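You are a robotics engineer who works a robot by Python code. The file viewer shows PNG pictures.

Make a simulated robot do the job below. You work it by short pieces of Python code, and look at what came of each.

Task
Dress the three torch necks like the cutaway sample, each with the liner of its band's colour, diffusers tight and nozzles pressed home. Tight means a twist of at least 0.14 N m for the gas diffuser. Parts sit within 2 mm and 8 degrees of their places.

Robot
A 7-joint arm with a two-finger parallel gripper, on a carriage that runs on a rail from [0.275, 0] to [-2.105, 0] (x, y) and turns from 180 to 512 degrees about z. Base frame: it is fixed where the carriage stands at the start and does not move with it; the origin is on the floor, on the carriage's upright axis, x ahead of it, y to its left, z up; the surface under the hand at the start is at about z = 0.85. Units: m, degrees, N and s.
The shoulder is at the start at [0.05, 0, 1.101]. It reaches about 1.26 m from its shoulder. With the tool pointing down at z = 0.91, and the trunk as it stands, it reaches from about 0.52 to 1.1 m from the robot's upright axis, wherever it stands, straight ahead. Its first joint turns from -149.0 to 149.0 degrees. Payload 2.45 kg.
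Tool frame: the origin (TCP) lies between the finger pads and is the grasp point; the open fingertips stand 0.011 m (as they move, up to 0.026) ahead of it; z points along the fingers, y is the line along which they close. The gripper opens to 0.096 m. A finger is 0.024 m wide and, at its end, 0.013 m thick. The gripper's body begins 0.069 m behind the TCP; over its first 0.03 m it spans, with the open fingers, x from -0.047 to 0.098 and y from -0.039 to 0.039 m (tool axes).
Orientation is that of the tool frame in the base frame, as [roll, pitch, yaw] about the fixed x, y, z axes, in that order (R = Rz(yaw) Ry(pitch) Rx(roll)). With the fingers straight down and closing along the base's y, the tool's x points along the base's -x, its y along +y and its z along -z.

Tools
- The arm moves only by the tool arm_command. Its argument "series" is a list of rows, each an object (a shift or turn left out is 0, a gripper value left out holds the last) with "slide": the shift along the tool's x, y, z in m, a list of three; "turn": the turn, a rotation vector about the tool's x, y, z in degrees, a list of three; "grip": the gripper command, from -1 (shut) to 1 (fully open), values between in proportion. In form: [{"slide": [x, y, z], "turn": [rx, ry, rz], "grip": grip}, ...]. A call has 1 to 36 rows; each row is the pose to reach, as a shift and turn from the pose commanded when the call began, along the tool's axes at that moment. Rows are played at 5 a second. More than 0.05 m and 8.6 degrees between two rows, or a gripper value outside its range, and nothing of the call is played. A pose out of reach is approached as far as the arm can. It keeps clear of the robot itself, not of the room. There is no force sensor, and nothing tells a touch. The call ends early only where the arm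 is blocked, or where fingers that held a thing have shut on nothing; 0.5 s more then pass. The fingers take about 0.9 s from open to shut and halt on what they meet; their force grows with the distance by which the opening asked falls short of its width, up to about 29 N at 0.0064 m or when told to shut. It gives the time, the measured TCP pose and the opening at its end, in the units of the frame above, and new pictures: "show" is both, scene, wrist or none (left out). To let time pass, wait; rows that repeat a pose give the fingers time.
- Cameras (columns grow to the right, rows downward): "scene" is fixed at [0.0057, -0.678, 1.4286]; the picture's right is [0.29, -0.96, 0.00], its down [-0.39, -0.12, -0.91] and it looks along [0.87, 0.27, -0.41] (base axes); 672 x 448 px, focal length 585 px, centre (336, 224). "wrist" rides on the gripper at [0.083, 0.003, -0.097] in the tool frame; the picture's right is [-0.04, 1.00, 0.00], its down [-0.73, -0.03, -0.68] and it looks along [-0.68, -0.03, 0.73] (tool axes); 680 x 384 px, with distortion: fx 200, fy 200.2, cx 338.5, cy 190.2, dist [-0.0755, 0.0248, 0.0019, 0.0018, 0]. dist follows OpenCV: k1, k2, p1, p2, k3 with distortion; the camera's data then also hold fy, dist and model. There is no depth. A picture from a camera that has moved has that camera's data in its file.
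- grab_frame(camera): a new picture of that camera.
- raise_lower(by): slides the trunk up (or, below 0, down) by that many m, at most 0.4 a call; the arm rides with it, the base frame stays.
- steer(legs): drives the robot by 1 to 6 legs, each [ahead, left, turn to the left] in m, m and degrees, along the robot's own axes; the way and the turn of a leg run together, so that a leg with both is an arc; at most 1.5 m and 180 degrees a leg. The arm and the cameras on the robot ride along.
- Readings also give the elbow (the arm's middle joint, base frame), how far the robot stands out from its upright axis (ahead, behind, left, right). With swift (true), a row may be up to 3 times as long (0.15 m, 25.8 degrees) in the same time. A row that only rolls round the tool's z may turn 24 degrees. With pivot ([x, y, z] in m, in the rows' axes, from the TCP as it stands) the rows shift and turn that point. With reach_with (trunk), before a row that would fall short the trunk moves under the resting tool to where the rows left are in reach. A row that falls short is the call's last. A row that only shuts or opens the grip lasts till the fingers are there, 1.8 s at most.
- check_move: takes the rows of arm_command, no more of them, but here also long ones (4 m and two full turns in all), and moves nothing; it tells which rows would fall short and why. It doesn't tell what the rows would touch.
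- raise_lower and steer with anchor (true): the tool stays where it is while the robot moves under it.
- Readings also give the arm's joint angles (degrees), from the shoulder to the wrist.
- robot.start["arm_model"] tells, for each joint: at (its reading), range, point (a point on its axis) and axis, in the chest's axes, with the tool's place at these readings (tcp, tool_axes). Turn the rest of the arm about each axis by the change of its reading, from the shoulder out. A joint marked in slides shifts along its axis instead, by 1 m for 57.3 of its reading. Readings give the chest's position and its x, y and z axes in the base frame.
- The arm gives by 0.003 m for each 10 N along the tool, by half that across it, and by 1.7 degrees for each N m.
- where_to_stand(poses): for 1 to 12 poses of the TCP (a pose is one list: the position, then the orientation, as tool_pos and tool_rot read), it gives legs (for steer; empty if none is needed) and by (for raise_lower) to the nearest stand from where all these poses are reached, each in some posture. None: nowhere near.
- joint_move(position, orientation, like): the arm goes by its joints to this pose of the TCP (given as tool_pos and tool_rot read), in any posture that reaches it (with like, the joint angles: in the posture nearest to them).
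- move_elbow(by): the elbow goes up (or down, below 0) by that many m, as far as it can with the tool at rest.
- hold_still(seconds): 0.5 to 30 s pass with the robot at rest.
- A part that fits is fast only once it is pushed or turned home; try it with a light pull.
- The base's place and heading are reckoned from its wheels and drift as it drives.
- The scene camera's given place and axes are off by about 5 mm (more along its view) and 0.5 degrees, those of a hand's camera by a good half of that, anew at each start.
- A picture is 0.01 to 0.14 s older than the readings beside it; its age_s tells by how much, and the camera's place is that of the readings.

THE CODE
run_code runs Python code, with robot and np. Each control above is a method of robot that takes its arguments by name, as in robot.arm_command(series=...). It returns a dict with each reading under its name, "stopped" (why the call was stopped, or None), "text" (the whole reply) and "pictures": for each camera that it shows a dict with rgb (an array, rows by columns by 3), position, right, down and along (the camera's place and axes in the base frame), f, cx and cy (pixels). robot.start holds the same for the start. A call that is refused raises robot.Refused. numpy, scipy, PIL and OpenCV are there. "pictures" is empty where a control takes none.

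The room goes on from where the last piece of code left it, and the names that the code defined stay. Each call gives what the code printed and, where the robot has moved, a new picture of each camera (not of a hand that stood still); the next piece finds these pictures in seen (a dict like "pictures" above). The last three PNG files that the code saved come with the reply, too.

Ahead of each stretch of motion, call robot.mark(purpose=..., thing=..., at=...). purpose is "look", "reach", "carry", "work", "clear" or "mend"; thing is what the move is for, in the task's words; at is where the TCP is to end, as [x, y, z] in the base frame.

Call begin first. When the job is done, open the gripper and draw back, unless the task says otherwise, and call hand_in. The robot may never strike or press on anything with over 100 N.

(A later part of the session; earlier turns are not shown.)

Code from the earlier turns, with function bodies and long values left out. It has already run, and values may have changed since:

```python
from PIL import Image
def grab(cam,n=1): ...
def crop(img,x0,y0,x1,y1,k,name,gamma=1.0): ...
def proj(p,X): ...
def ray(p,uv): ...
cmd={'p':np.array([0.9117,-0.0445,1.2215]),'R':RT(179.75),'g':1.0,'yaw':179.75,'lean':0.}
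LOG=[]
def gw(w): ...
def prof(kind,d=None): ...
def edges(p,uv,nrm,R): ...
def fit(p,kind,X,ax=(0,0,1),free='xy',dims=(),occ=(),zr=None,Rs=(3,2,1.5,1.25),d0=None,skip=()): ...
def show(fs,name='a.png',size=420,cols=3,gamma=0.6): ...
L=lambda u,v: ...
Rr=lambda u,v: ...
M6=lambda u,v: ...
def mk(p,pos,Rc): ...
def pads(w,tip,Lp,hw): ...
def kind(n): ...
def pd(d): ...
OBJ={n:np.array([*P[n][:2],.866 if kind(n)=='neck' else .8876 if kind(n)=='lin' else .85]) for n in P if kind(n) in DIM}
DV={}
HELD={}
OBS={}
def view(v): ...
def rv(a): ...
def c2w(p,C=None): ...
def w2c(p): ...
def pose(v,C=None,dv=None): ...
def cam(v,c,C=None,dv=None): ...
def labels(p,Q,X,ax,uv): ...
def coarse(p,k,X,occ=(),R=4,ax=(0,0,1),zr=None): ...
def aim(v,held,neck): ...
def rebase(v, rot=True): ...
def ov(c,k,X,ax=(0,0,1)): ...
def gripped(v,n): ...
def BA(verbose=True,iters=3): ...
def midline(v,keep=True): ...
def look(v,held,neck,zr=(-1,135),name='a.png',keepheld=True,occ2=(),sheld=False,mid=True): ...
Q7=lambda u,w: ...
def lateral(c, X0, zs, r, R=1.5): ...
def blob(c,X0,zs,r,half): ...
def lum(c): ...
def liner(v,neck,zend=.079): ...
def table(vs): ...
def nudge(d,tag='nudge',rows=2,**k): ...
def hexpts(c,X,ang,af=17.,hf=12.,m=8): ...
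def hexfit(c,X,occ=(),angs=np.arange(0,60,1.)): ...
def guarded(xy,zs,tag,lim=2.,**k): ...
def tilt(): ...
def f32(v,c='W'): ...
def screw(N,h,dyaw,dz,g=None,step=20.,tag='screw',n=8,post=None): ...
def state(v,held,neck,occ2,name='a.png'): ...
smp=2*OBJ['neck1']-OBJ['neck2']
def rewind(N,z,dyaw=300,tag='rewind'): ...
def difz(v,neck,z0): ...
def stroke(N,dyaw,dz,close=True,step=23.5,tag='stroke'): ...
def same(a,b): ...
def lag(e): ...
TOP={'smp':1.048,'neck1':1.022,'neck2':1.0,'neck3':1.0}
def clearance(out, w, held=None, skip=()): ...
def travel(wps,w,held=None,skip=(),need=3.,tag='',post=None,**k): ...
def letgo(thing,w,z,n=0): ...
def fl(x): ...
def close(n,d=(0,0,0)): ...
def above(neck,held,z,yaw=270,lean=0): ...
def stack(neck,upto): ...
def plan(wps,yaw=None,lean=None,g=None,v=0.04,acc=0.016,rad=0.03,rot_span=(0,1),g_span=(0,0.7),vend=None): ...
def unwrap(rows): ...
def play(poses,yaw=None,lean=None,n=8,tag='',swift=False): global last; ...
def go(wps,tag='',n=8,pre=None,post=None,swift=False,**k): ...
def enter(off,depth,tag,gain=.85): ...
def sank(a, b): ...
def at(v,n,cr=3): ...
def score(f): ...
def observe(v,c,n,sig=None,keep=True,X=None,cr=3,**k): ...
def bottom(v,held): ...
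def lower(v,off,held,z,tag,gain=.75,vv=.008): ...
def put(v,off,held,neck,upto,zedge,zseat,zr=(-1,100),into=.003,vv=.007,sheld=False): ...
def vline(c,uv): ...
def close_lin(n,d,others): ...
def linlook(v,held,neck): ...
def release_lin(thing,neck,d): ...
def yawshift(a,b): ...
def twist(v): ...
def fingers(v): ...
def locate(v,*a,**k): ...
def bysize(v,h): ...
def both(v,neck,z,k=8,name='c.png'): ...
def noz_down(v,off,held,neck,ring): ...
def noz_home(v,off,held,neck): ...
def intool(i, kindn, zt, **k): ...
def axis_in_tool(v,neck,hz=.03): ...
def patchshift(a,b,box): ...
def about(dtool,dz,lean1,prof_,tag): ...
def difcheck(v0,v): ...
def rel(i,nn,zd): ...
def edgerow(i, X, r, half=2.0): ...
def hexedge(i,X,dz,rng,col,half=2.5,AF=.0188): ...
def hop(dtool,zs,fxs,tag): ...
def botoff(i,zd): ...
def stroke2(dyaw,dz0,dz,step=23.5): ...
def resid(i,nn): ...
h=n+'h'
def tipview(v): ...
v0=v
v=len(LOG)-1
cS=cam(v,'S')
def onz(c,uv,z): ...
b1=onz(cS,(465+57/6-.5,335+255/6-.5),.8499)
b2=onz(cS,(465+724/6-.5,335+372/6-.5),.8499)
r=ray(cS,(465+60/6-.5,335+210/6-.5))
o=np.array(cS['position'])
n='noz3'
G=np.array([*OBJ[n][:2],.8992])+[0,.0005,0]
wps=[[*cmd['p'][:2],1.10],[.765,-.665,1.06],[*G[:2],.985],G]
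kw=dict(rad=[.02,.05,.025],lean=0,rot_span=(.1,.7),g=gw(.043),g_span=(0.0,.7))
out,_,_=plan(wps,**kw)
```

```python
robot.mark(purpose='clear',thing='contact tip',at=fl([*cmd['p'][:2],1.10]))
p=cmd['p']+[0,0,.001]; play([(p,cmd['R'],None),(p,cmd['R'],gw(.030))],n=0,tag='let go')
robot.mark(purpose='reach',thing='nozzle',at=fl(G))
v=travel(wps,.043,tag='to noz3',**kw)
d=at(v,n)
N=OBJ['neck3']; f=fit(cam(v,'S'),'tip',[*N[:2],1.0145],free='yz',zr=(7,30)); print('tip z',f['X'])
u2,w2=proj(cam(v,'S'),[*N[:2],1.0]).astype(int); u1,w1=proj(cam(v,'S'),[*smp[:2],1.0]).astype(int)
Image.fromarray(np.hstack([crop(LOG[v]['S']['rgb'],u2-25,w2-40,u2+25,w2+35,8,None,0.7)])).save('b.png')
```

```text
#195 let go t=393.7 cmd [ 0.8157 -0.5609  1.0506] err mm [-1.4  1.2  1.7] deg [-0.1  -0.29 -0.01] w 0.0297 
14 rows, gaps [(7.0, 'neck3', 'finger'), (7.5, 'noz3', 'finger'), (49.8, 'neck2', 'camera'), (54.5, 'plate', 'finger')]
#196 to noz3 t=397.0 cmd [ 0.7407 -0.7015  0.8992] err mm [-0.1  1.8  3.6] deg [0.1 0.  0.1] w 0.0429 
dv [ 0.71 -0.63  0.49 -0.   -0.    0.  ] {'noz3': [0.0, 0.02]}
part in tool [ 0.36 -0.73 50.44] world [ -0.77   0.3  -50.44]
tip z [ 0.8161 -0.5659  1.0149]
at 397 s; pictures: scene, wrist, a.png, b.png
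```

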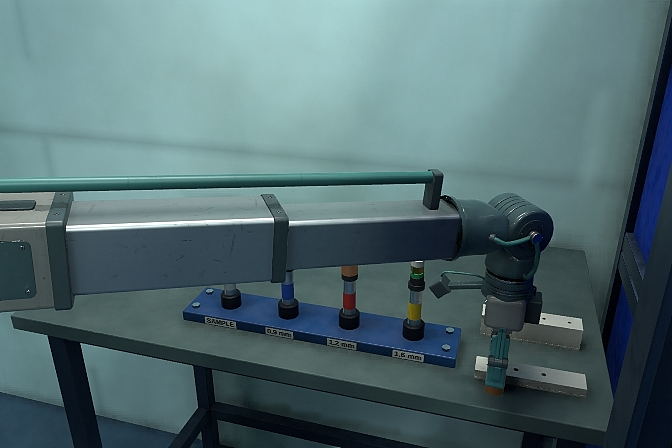

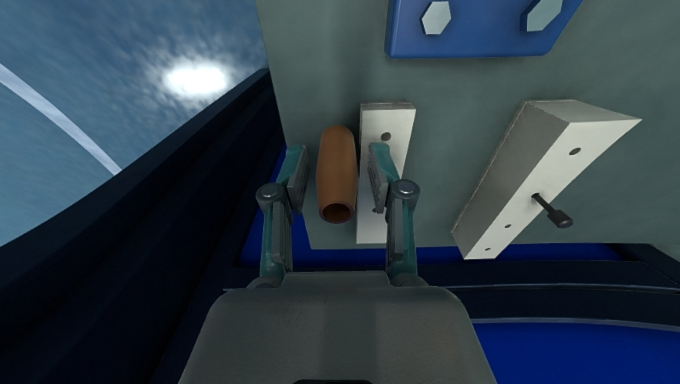

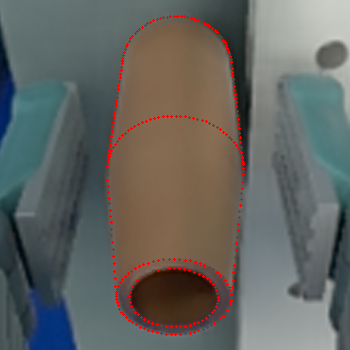

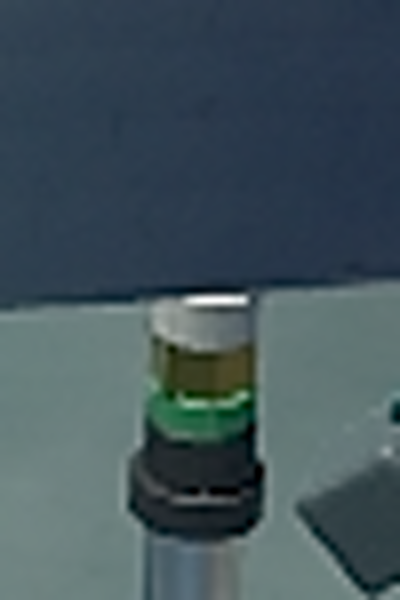

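```python
e=close(n,(-.6,.2,-.6)); v=len(LOG)-1; h=n+'h'; print(bysize(v,h))
tp,R=pose(v); f=fit(cam(v,'W'),'noz',tp+R@HELD[h],free='xyab',occ=[fingers(v)],Rs=(1.5,1.25,1)); print(np.round(R.T@(f['X']-tp)*1e3,2),np.round(R.T@f['ax']*57.3,1)); print(prof('noz')*1e3,prof('wht')*1e3)
```

```text
#197 grip noz3 t=397.8 cmd [ 0.7401 -0.7013  0.8986] err mm [-0.8  0.4  3. ] deg [0.1 0.  0.1] w 0.0275 
dv [0. 0. 0. 0. 0. 0.] {}
noz3h [ 0.24  0.   49.35] rms 0.39
[ 0.45 -0.04 49.08]
[ 0.49 -0.05 49.35] [ -0.6   0.2 -57.3]
[[ 7.4   0.  ]
 [14.    0.  ]
 [14.   44.  ]
 [ 9.55 77.7 ]
 [ 7.4  77.7 ]] [[ 7.96  0.  ]
 [10.5   0.  ]
 [10.5  10.  ]
 [ 7.96 10.  ]]
at 398 s; pictures: scene, wrist, b.png
```

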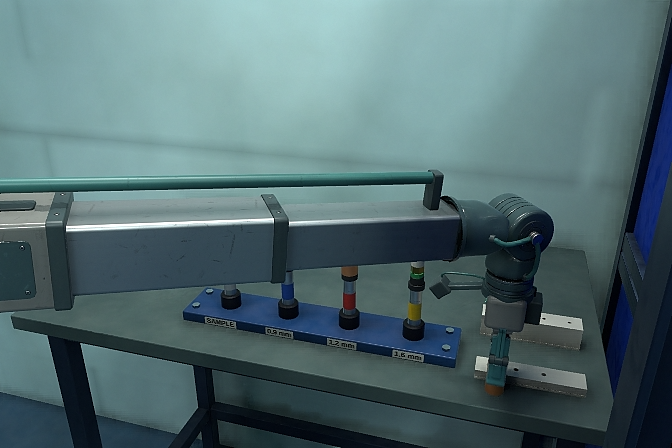

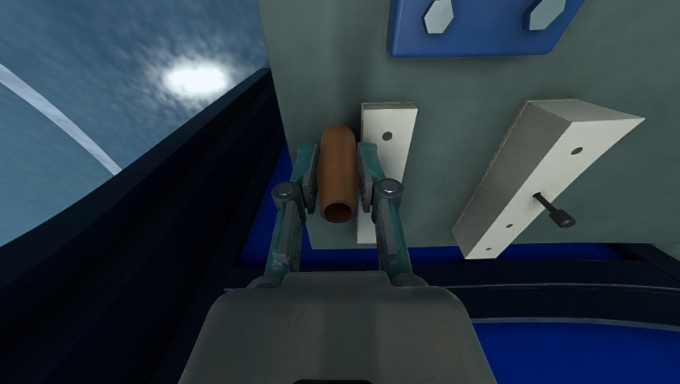

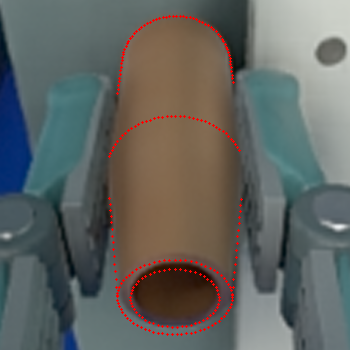

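```python
P=above('neck3',h,1.051,yaw=90)+[-.0006,.0004,0]
robot.mark(purpose='carry',thing='nozzle',at=fl([*P[:2],.9835+HELD[h][2]]))
v=travel([[*cmd['p'][:2],1.0],[.79,-.612,1.118],[*P[:2],1.118],P],.0275,held=h,skip=('neck3',),rad=[.05,.035,.01],tag='noz3 to neck3')
st=stack('neck3',5); LOG[v]['S']=grab('scene',8)
off=look(v,h,'neck3',occ2=st,zr=(-1,100),sheld=True); print(resid(v,'neck3'))
N=OBJ['neck3']; cS=cam(v,'S')
f=fit(cS,'tip',[*N[:2],1.0145],free='yz',zr=(7,26)); print('tip',np.round((f['X']-[*N[:2],0])*1e3,1))
for kd,z in(('wht',1.0005),('grn',.9815),('ins',.96)):
    f=fit(cS,kd,[*N[:2],z],free='yz',occ=[s for s in st if s[0]!=kd]); g=fit(cam(v,'W'),kd,[*N[:2],z],free='xy',occ=[s for s in st if s[0]!=kd],Rs=(1.5,1.25,1)); print(kd,'scene',np.round((f['X']-[*N[:2],0])*1e3,2),'wrist',np.round((g['X']-N)[:2]*1e3,2))
u2,w2=proj(cS,[*N[:2],1.02]).astype(int)
Image.fromarray(np.hstack([crop(LOG[v]['W']['rgb'],318,85,358,145,14,None,0.7),crop(LOG[v]['S']['rgb'],u2-22,w2-30,u2+22,w2+40,12,None,0.7)])).save('b.png')
```

```text
12 rows, gaps [(22.1, 'neck3', 'held'), (55.0, 'plate', 'finger'), (81.7, 'neck2', 'held'), (104.6, 'block', 'link')]
#198 noz3 to neck3 t=400.6 cmd [ 0.8158 -0.5661  1.1003] err mm [-0.2  1.8  3.5] deg [0.1 0.  0.1] w 0.0275 
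dv [0. 0. 0. 0. 0. 0.] {}
dv [ 0.74 -0.52  0.27  0.1  -0.04 -0.  ] held [ 0.15  0.01 49.13] bottom z 1.0516 OFF mm [ 0.53 -0.24] wrist only [ 0.56 -0.01] tilt -0.7
{'base': -0.15, 'band': -0.34, 'grn': 0.47}
tip [   0.    -0.4 1012.5]
wht scene [   0.      0.57 1000.46] wrist [-0.08  0.72]
grn scene [  0.    -0.58 980.49] wrist [-0.35  0.42]
ins scene [  0.    -0.19 959.64] wrist [ 0.22 -0.42]
at 401 s; pictures: scene, wrist, a.png, b.png
```

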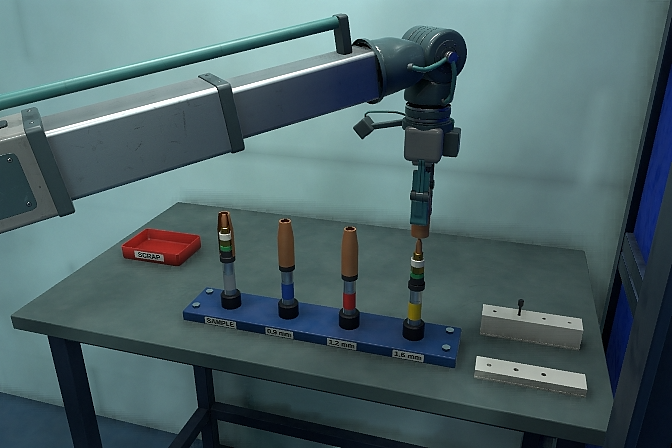

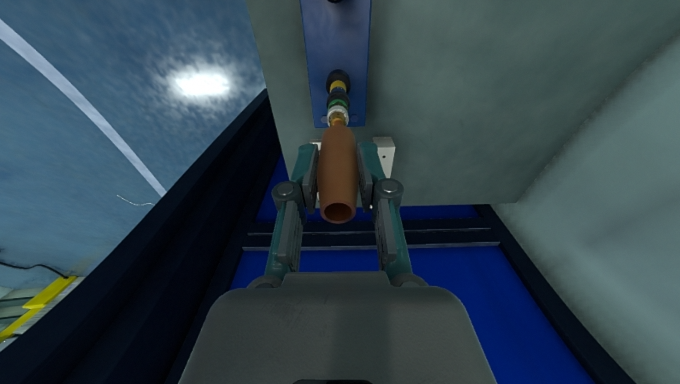

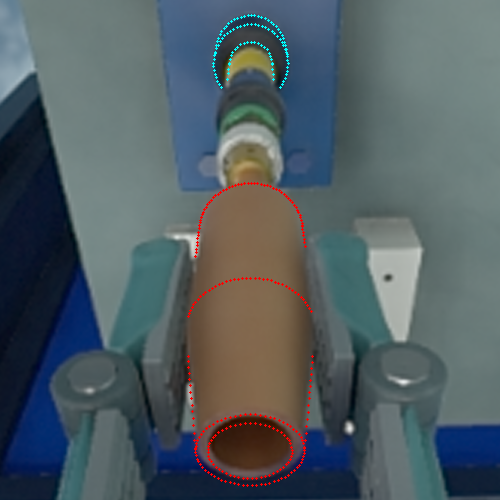

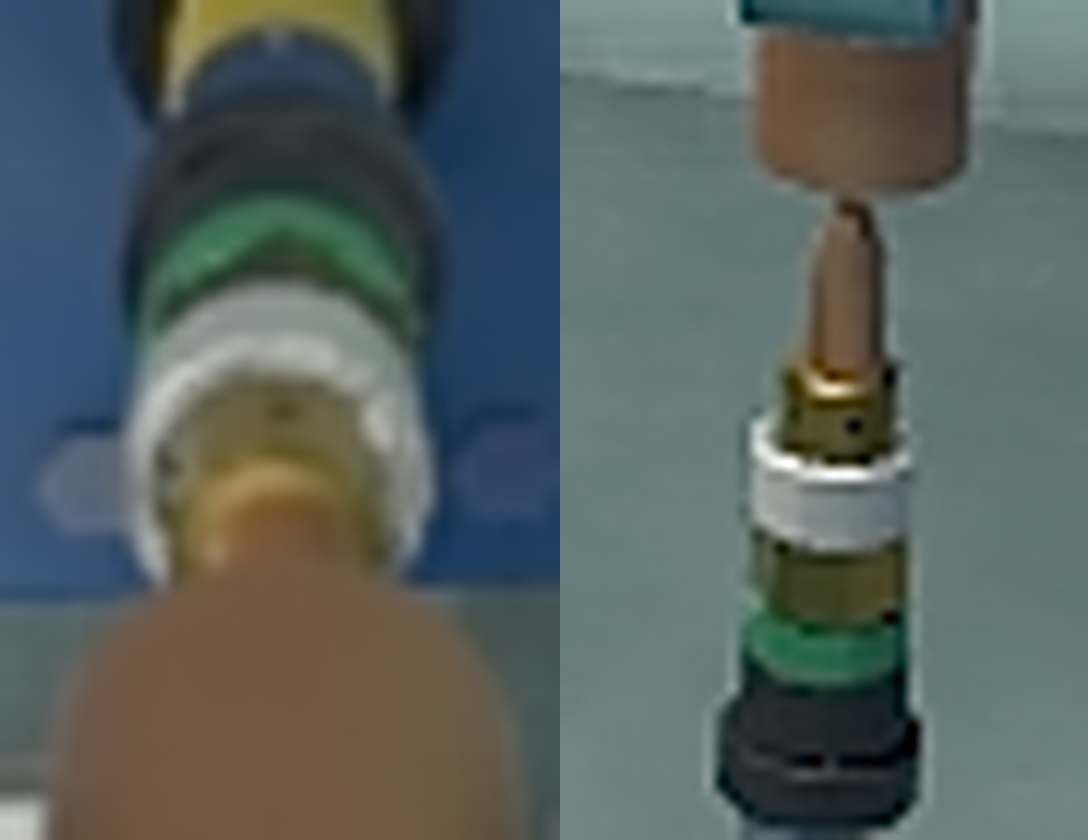

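```python
ring=np.array([0,.0004])
v=lower(v,off-ring,h,1.0137,'noz near',gain=.7,vv=.014); LOG[v]['S']=grab('scene',8); off=look(v,h,'neck3',occ2=st,zr=(-1,100),sheld=True); print(resid(v,'neck3'))
def nozrel(v,kd,z):
    N=OBJ['neck3']; tp,R=pose(v); X=tp+R@HELD[h]; oc=[s for s in st if s[0]!=kd]+[('noz',X)]; out=[]
    for c,fr in(('S','yz'),('W','xy')):
        a=fit(cam(v,c),'noz',X,free=fr,zr=(-1,12),occ=[fingers(v)],Rs=(1.5,1.25,1)); b=fit(cam(v,c),kd,[*N[:2],z],free=fr,occ=oc,Rs=(1.5,1.25,1)); out.append(np.round((a['X']-b['X'])[:2]*1e3,2))
    print('nozzle minus',kd,'scene',out[0],'wrist',out[1])
nozrel(v,'wht',1.0005); nozrel(v,'ins',.96); both(v,'neck3',1.01)
```

```text
#199 noz near t=402.7 cmd [ 0.8154 -0.5656  1.0625] err mm [0.4 1.6 2.5] deg [0.1 0.  0.1] w 0.0275 
dv [0. 0. 0. 0. 0. 0.] {}
dv [ 0.54 -0.16 -0.83  0.12 -0.2   0.  ] held [ 0.11  0.05 49.2 ] bottom z 1.0127 OFF mm [0.13 0.48] wrist only [0.35 0.76] tilt -0.7
{'base': 0.14, 'band': 0.04, 'grn': 0.74}
Traceback (most recent call last):
  File "code165", line 8, in <module>
    nozrel(v,'wht',1.0005); nozrel(v,'ins',.96); both(v,'neck3',1.01)
    ~~~~~~^^^^^^^^^^^^^^^^
  File "code165", line 6, in nozrel
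    a=fit(cam(v,c),'noz',X,free=fr,zr=(-1,12),occ=[fingers(v)],Rs=(1.5,1.25,1)); b=fit(cam(v,c),kd,[*N[:2],z],free=fr,occ=oc,Rs=(1.5,1.25,1)); out.append(np.round((a['X']-b['X'])[:2]*1e3,2))
                                                                                   ~~~^^^^^^^^^^^^^^^^^^^^^^^^^^^^^^^^^^^^^^^^^^^^^^^^^^^^^^^
  File "code8", line 72, in fit
    off,w=edges(p,uv,nrm,R); tg=uv+nrm*off[:,None]
          ~~~~~^^^^^^^^^^^^
  File "code8", line 48, in edges
    x0=max(0,int(q[...,0].min())-6); y0=max(0,int(q[...,1].min())-6); x1=int(q[...,0].max())+7; y1=int(q[...,1].max())+7
                 ~~~~~~~~~~~~^^
ValueError: zero-size array to reduction operation minimum which has no identity
at 403 s; pictures: scene, wrist, a.png
```

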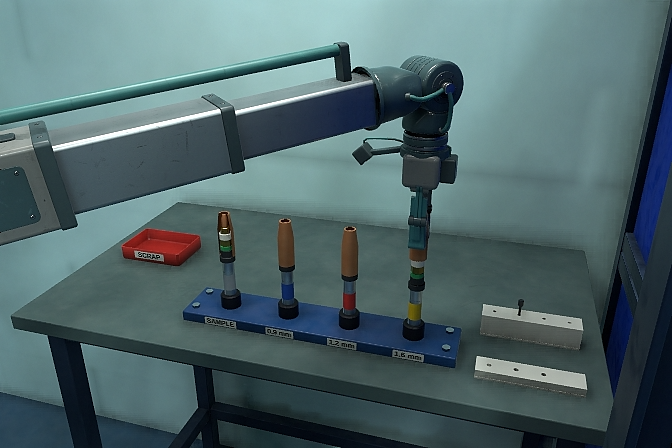

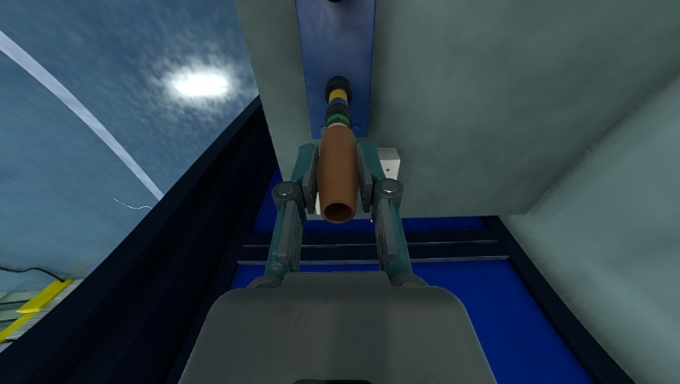

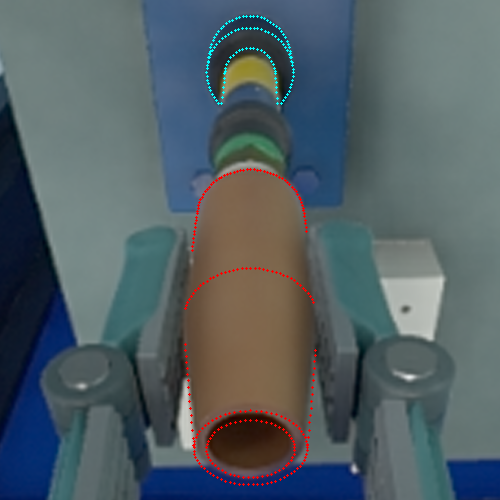

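```python
v,off,ok=put(v,off-ring,h,'neck3',5,1.0105,None,into=.0035); print(ok)
if ok:
    v0=v; v=lower(v,off,h,.9835,'noz down',gain=.5,vv=.006); LOG[v]['S']=grab('scene',8); off=look(v,h,'neck3',occ2=st,zr=(-1,100),keepheld=False); both(v,'neck3',.985)
```

```text
#200 enter t=403.7 cmd [ 0.8153 -0.5657  1.0569] err mm [-0.8 -1.2  2.4] deg [0.1 0.  0.1] w 0.0275 
  load 0.0
  sank 6.1 of 5.7
dv [0. 0. 0. 0. 0. 0.] {}
dv [ 0.37 -0.7  -0.02  0.   -0.03 -0.  ] held [ 0.1   0.05 49.2 ] bottom z 1.0078 OFF mm [-0.29 -0.25] wrist only [-0.24 -0.36] tilt 0.0
True
#201 noz down t=405.5 cmd [ 0.8154 -0.5656  1.0326] err mm [-1.6  0.6  2.9] deg [0.1 0.  0.1] w 0.0275 
dv [0. 0. 0. 0. 0. 0.] {}
dv [ 0.23 -0.38 -0.37  0.1  -0.    0.  ] held [ 0.1   0.05 49.21] bottom z 0.9831 OFF mm [-0.33  0.26] wrist only [-0.42  0.81] tilt -1.4
at 405 s; pictures: scene, wrist, a.png, c.png
```

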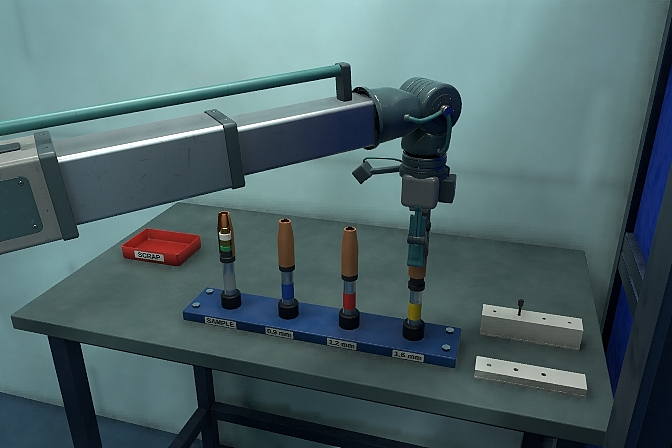

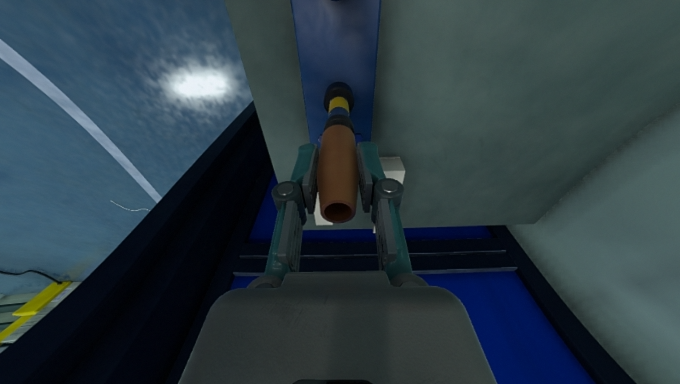

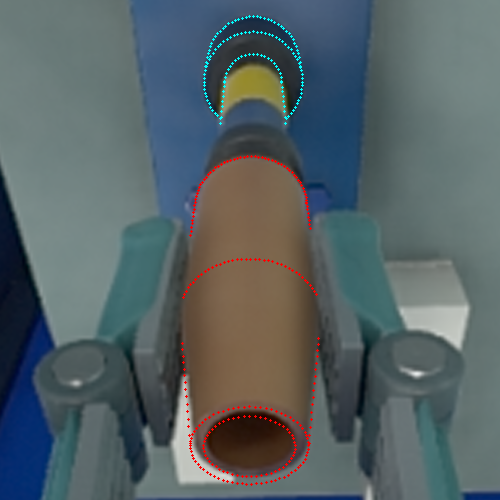

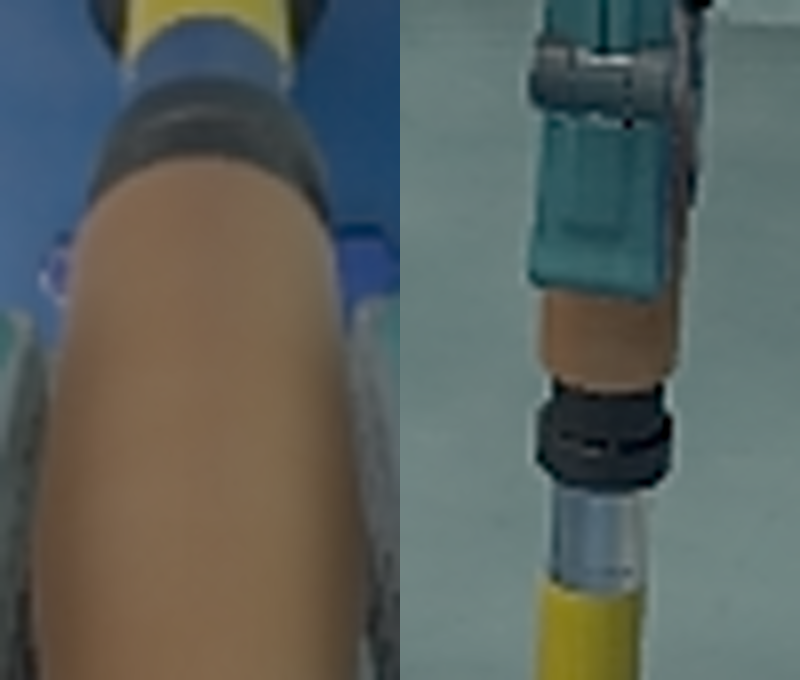

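```python
robot.mark(purpose='work',thing='nozzle',at=fl([*cmd['p'][:2],.969+HELD[h][2]]))
v,off,ok=put(v,np.array([-.00045,.0005]),h,'neck3',5,.9805,None,into=.004); print(ok); both(v,'neck3',.985)
```

```text
#202 enter t=406.7 cmd [ 0.8158 -0.566   1.0259] err mm [-0.7  0.6  1.3] deg [0.1 0.  0.1] w 0.0275 
  load -0.7
  sank 7.4 of 6.6
dv [0. 0. 0. 0. 0. 0.] {}
dv [ 0.28 -0.73 -0.41  0.1  -0.   -0.  ] held [ 0.1   0.05 49.22] bottom z 0.9765 OFF mm [ 0.1  -0.53] wrist only [0.02 0.02] tilt -0.7
True
at 407 s; pictures: scene, wrist, a.png, c.png
```

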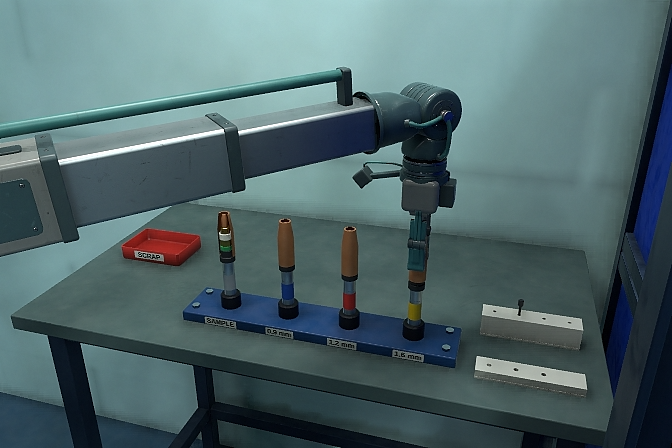

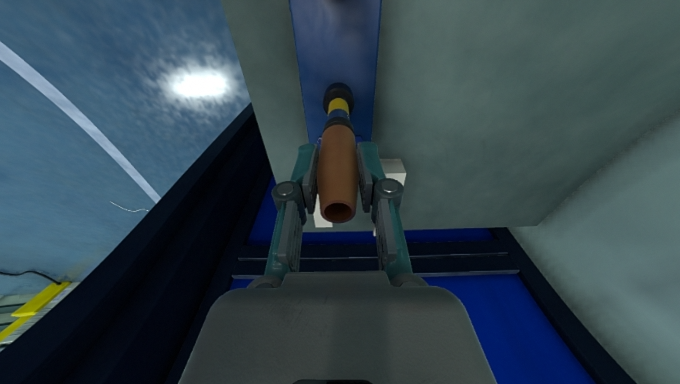

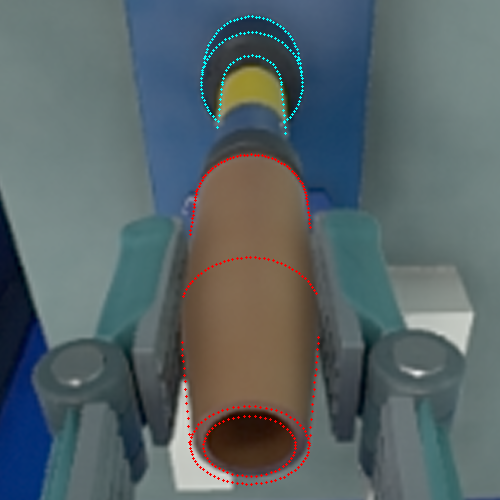

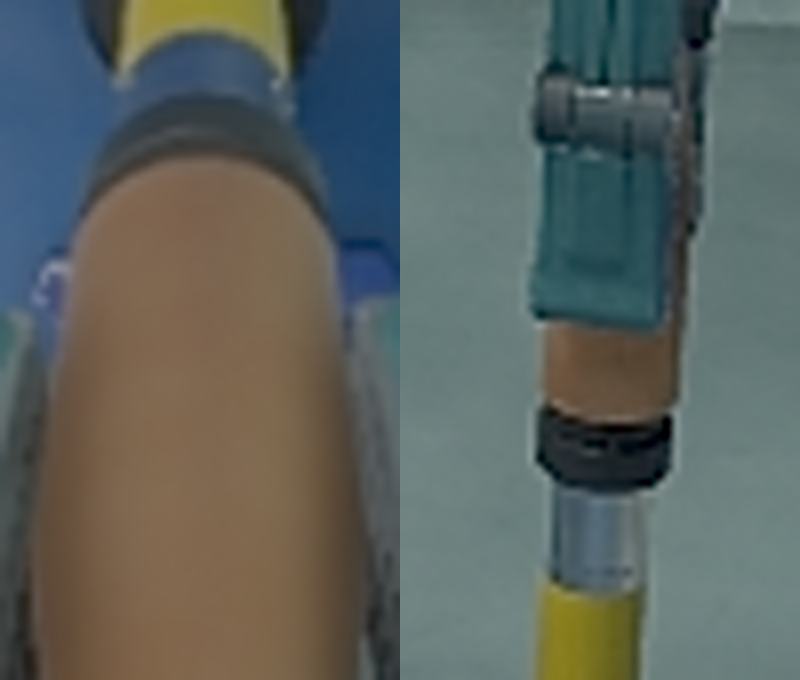

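```python
v=noz_home(v,off*.6,h,'neck3')
for i in (v-2,v-1,v):
    f=fit(cam(i,'S'),'noz',[*OBJ['neck3'][:2],.9765 if i==v-2 else .9688],free='yz',zr=(-1,8),occ=[('ins',[*OBJ['neck3'][:2],.95])]); print(i,'nozzle bottom z %.4f'%f['X'][2])
```

```text
#203 noz home t=408.3 cmd [ 0.8158 -0.5658  1.0111] err mm [0.  1.  9.2] deg [-0.  -0.1  0. ] w 0.0275 
  sank [7.2 7.2 7.3] from 0.9765 load 14.1
#204 light pull t=409.3 cmd [ 0.8158 -0.5658  1.0221] err mm [ 0.   0.9 -2.1] deg [ 0.1 -0.1 -0. ] w 0.0275 
  sank [0.9 0.5 0.5] load -5.0
202 nozzle bottom z 0.9754
203 nozzle bottom z 0.9690
204 nozzle bottom z 0.9690
at 409 s; pictures: scene, wrist, a.png
```

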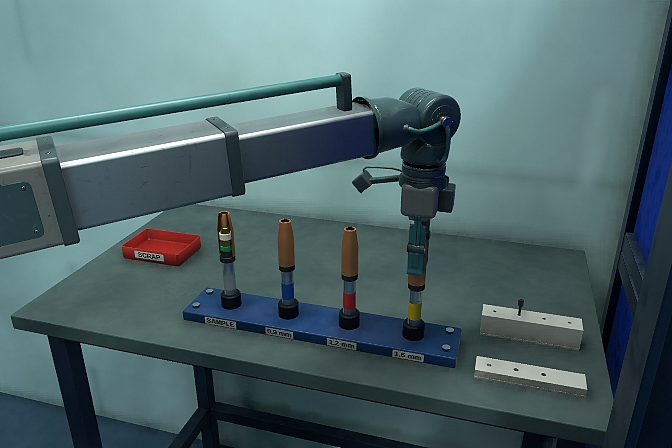

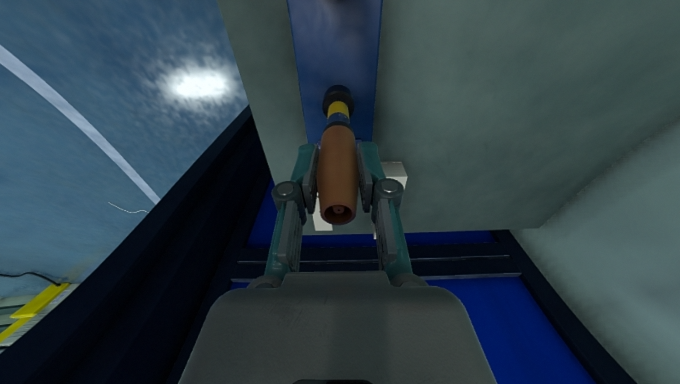

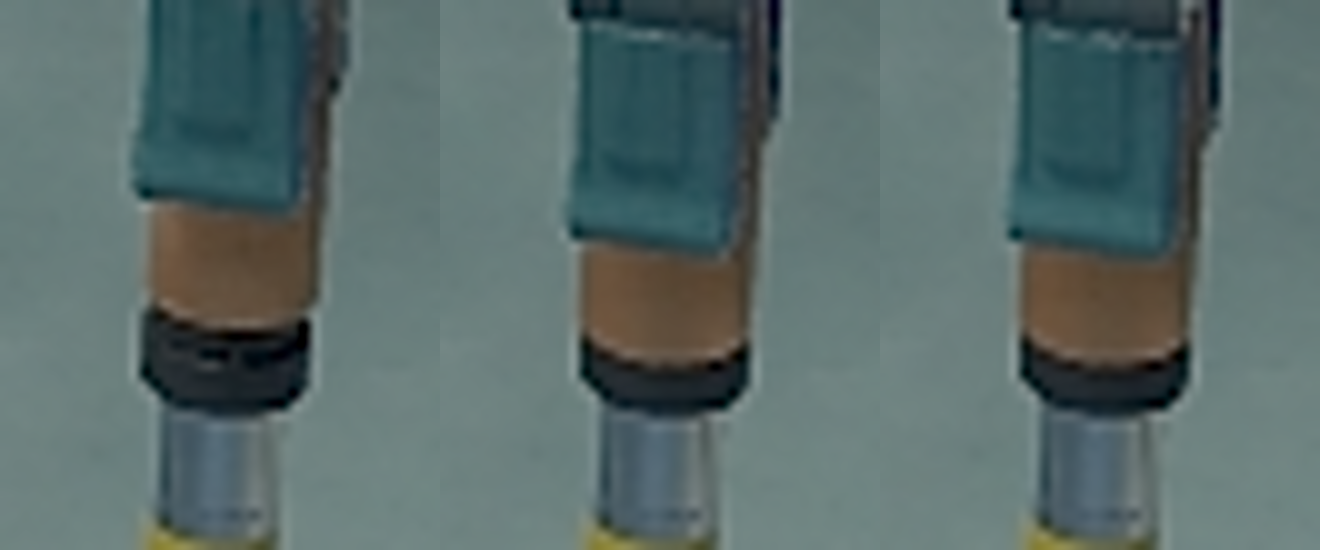

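```python
TOP['neck3']=1.048
F=np.array([.75,-.50,1.15]); robot.mark(purpose='clear',thing='nozzle',at=fl(F))
play([(cmd['p'].copy(),cmd['R'],gw(.045))],n=0,tag='let go')
v=travel([[*cmd['p'][:2],1.115],F],.045,rad=[.03],g=1.0,g_span=(.45,1),tag='draw back')
LOG[v]['S']=grab('scene',12); DV.setdefault(v,np.zeros(6)); cS=cam(v,'S'); ims=[]
for nn in('smp','neck1','neck2','neck3'):
    N=smp if nn=='smp' else OBJ[nn]
    if nn!='smp':
        f=fit(cS,'noz',[*N[:2],.9685],free='yzb'); g=fit(cS,'ins',[*N[:2],.96],free='yz',zr=(-1,5)); print(nn,'nozzle dy %.1f mm z %.4f tilt %.1f deg; insulator z %.4f'%((f['X'][1]-N[1])*1e3,f['X'][2],f['ax'][1]*57.3,g['X'][2]))
    u,w_=proj(cS,[*N[:2],.965]).astype(int); ims.append(crop(LOG[v]['S']['rgb'],u-24,w_-60,u+24,w_+70,6,None,0.8))
Image.fromarray(np.hstack(ims)).save('a.png')
Image.fromarray(np.vstack([robot.start['pictures']['scene']['rgb'],np.clip(LOG[v]['S']['rgb'],0,255).astype(np.uint8)])).save('b.png')
```

```text
#205 let go t=410.1 cmd [ 0.8158 -0.5658  1.0221] err mm [0.2 1.5 2.4] deg [ 0.1 -0.1 -0. ] w 0.045 
9 rows, gaps [(8.1, 'neck3', 'finger'), (54.0, 'neck2', 'camera'), (97.0, 'neck1', 'camera'), (127.0, 'plate', 'finger')]
#206 draw back t=412.3 cmd [ 0.75 -0.5   1.15] err mm [-0.2  1.6  2.1] deg [-0.  -0.2  0. ] w 0.0955 
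neck1 nozzle dy -0.2 mm z 0.9688 tilt 0.2 deg; insulator z 0.9595
neck2 nozzle dy 0.2 mm z 0.9690 tilt -0.1 deg; insulator z 0.9594
neck3 nozzle dy 0.2 mm z 0.9689 tilt -0.1 deg; insulator z 0.9593
at 412 s; pictures: scene, wrist, a.png, b.png
```

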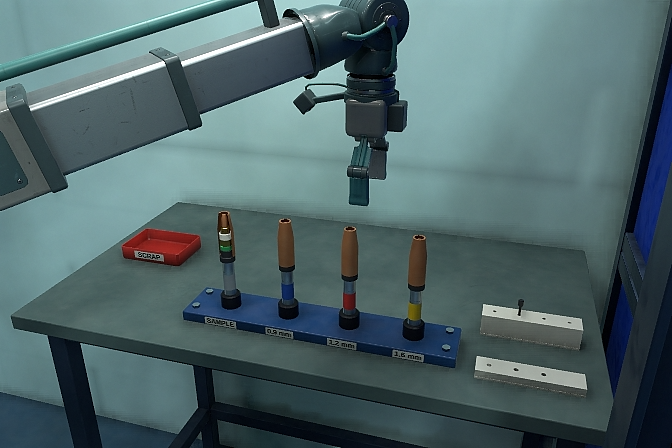

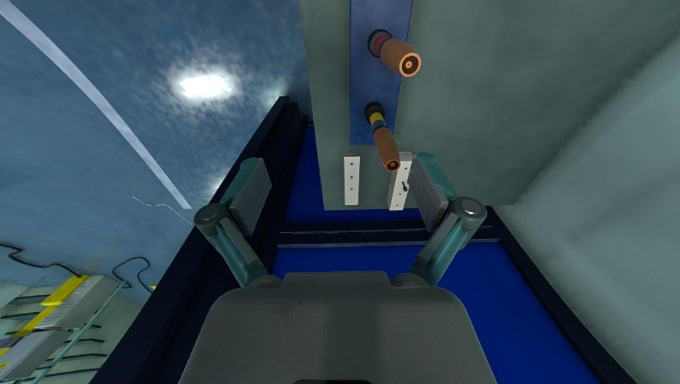

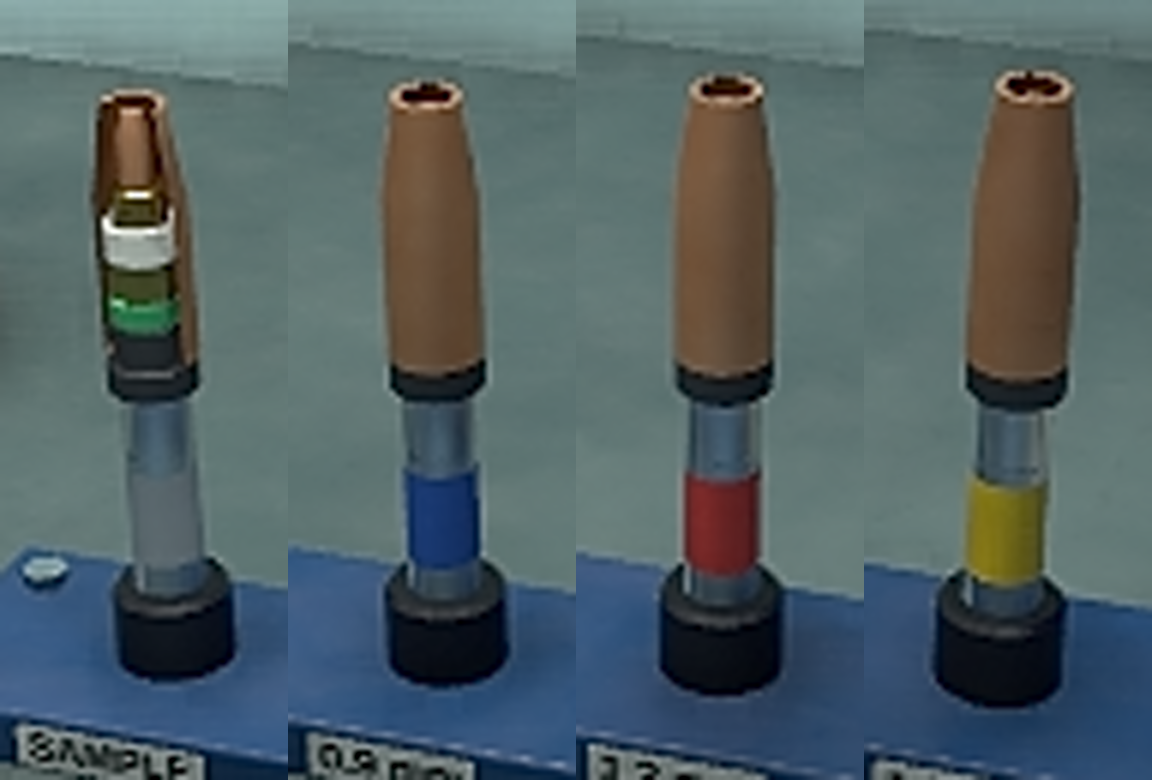

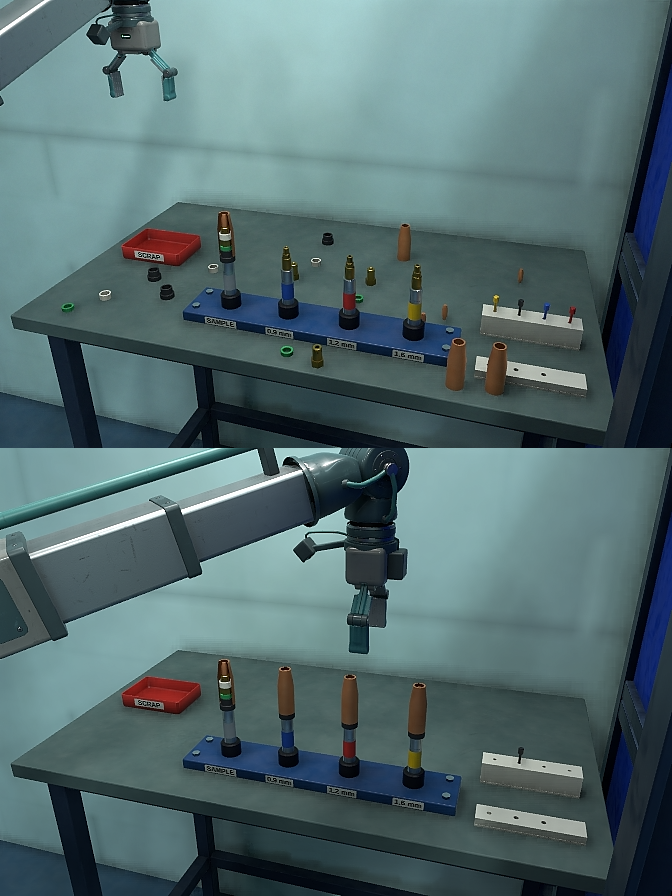

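Request:
hand_in()

```text
Handed in.
```

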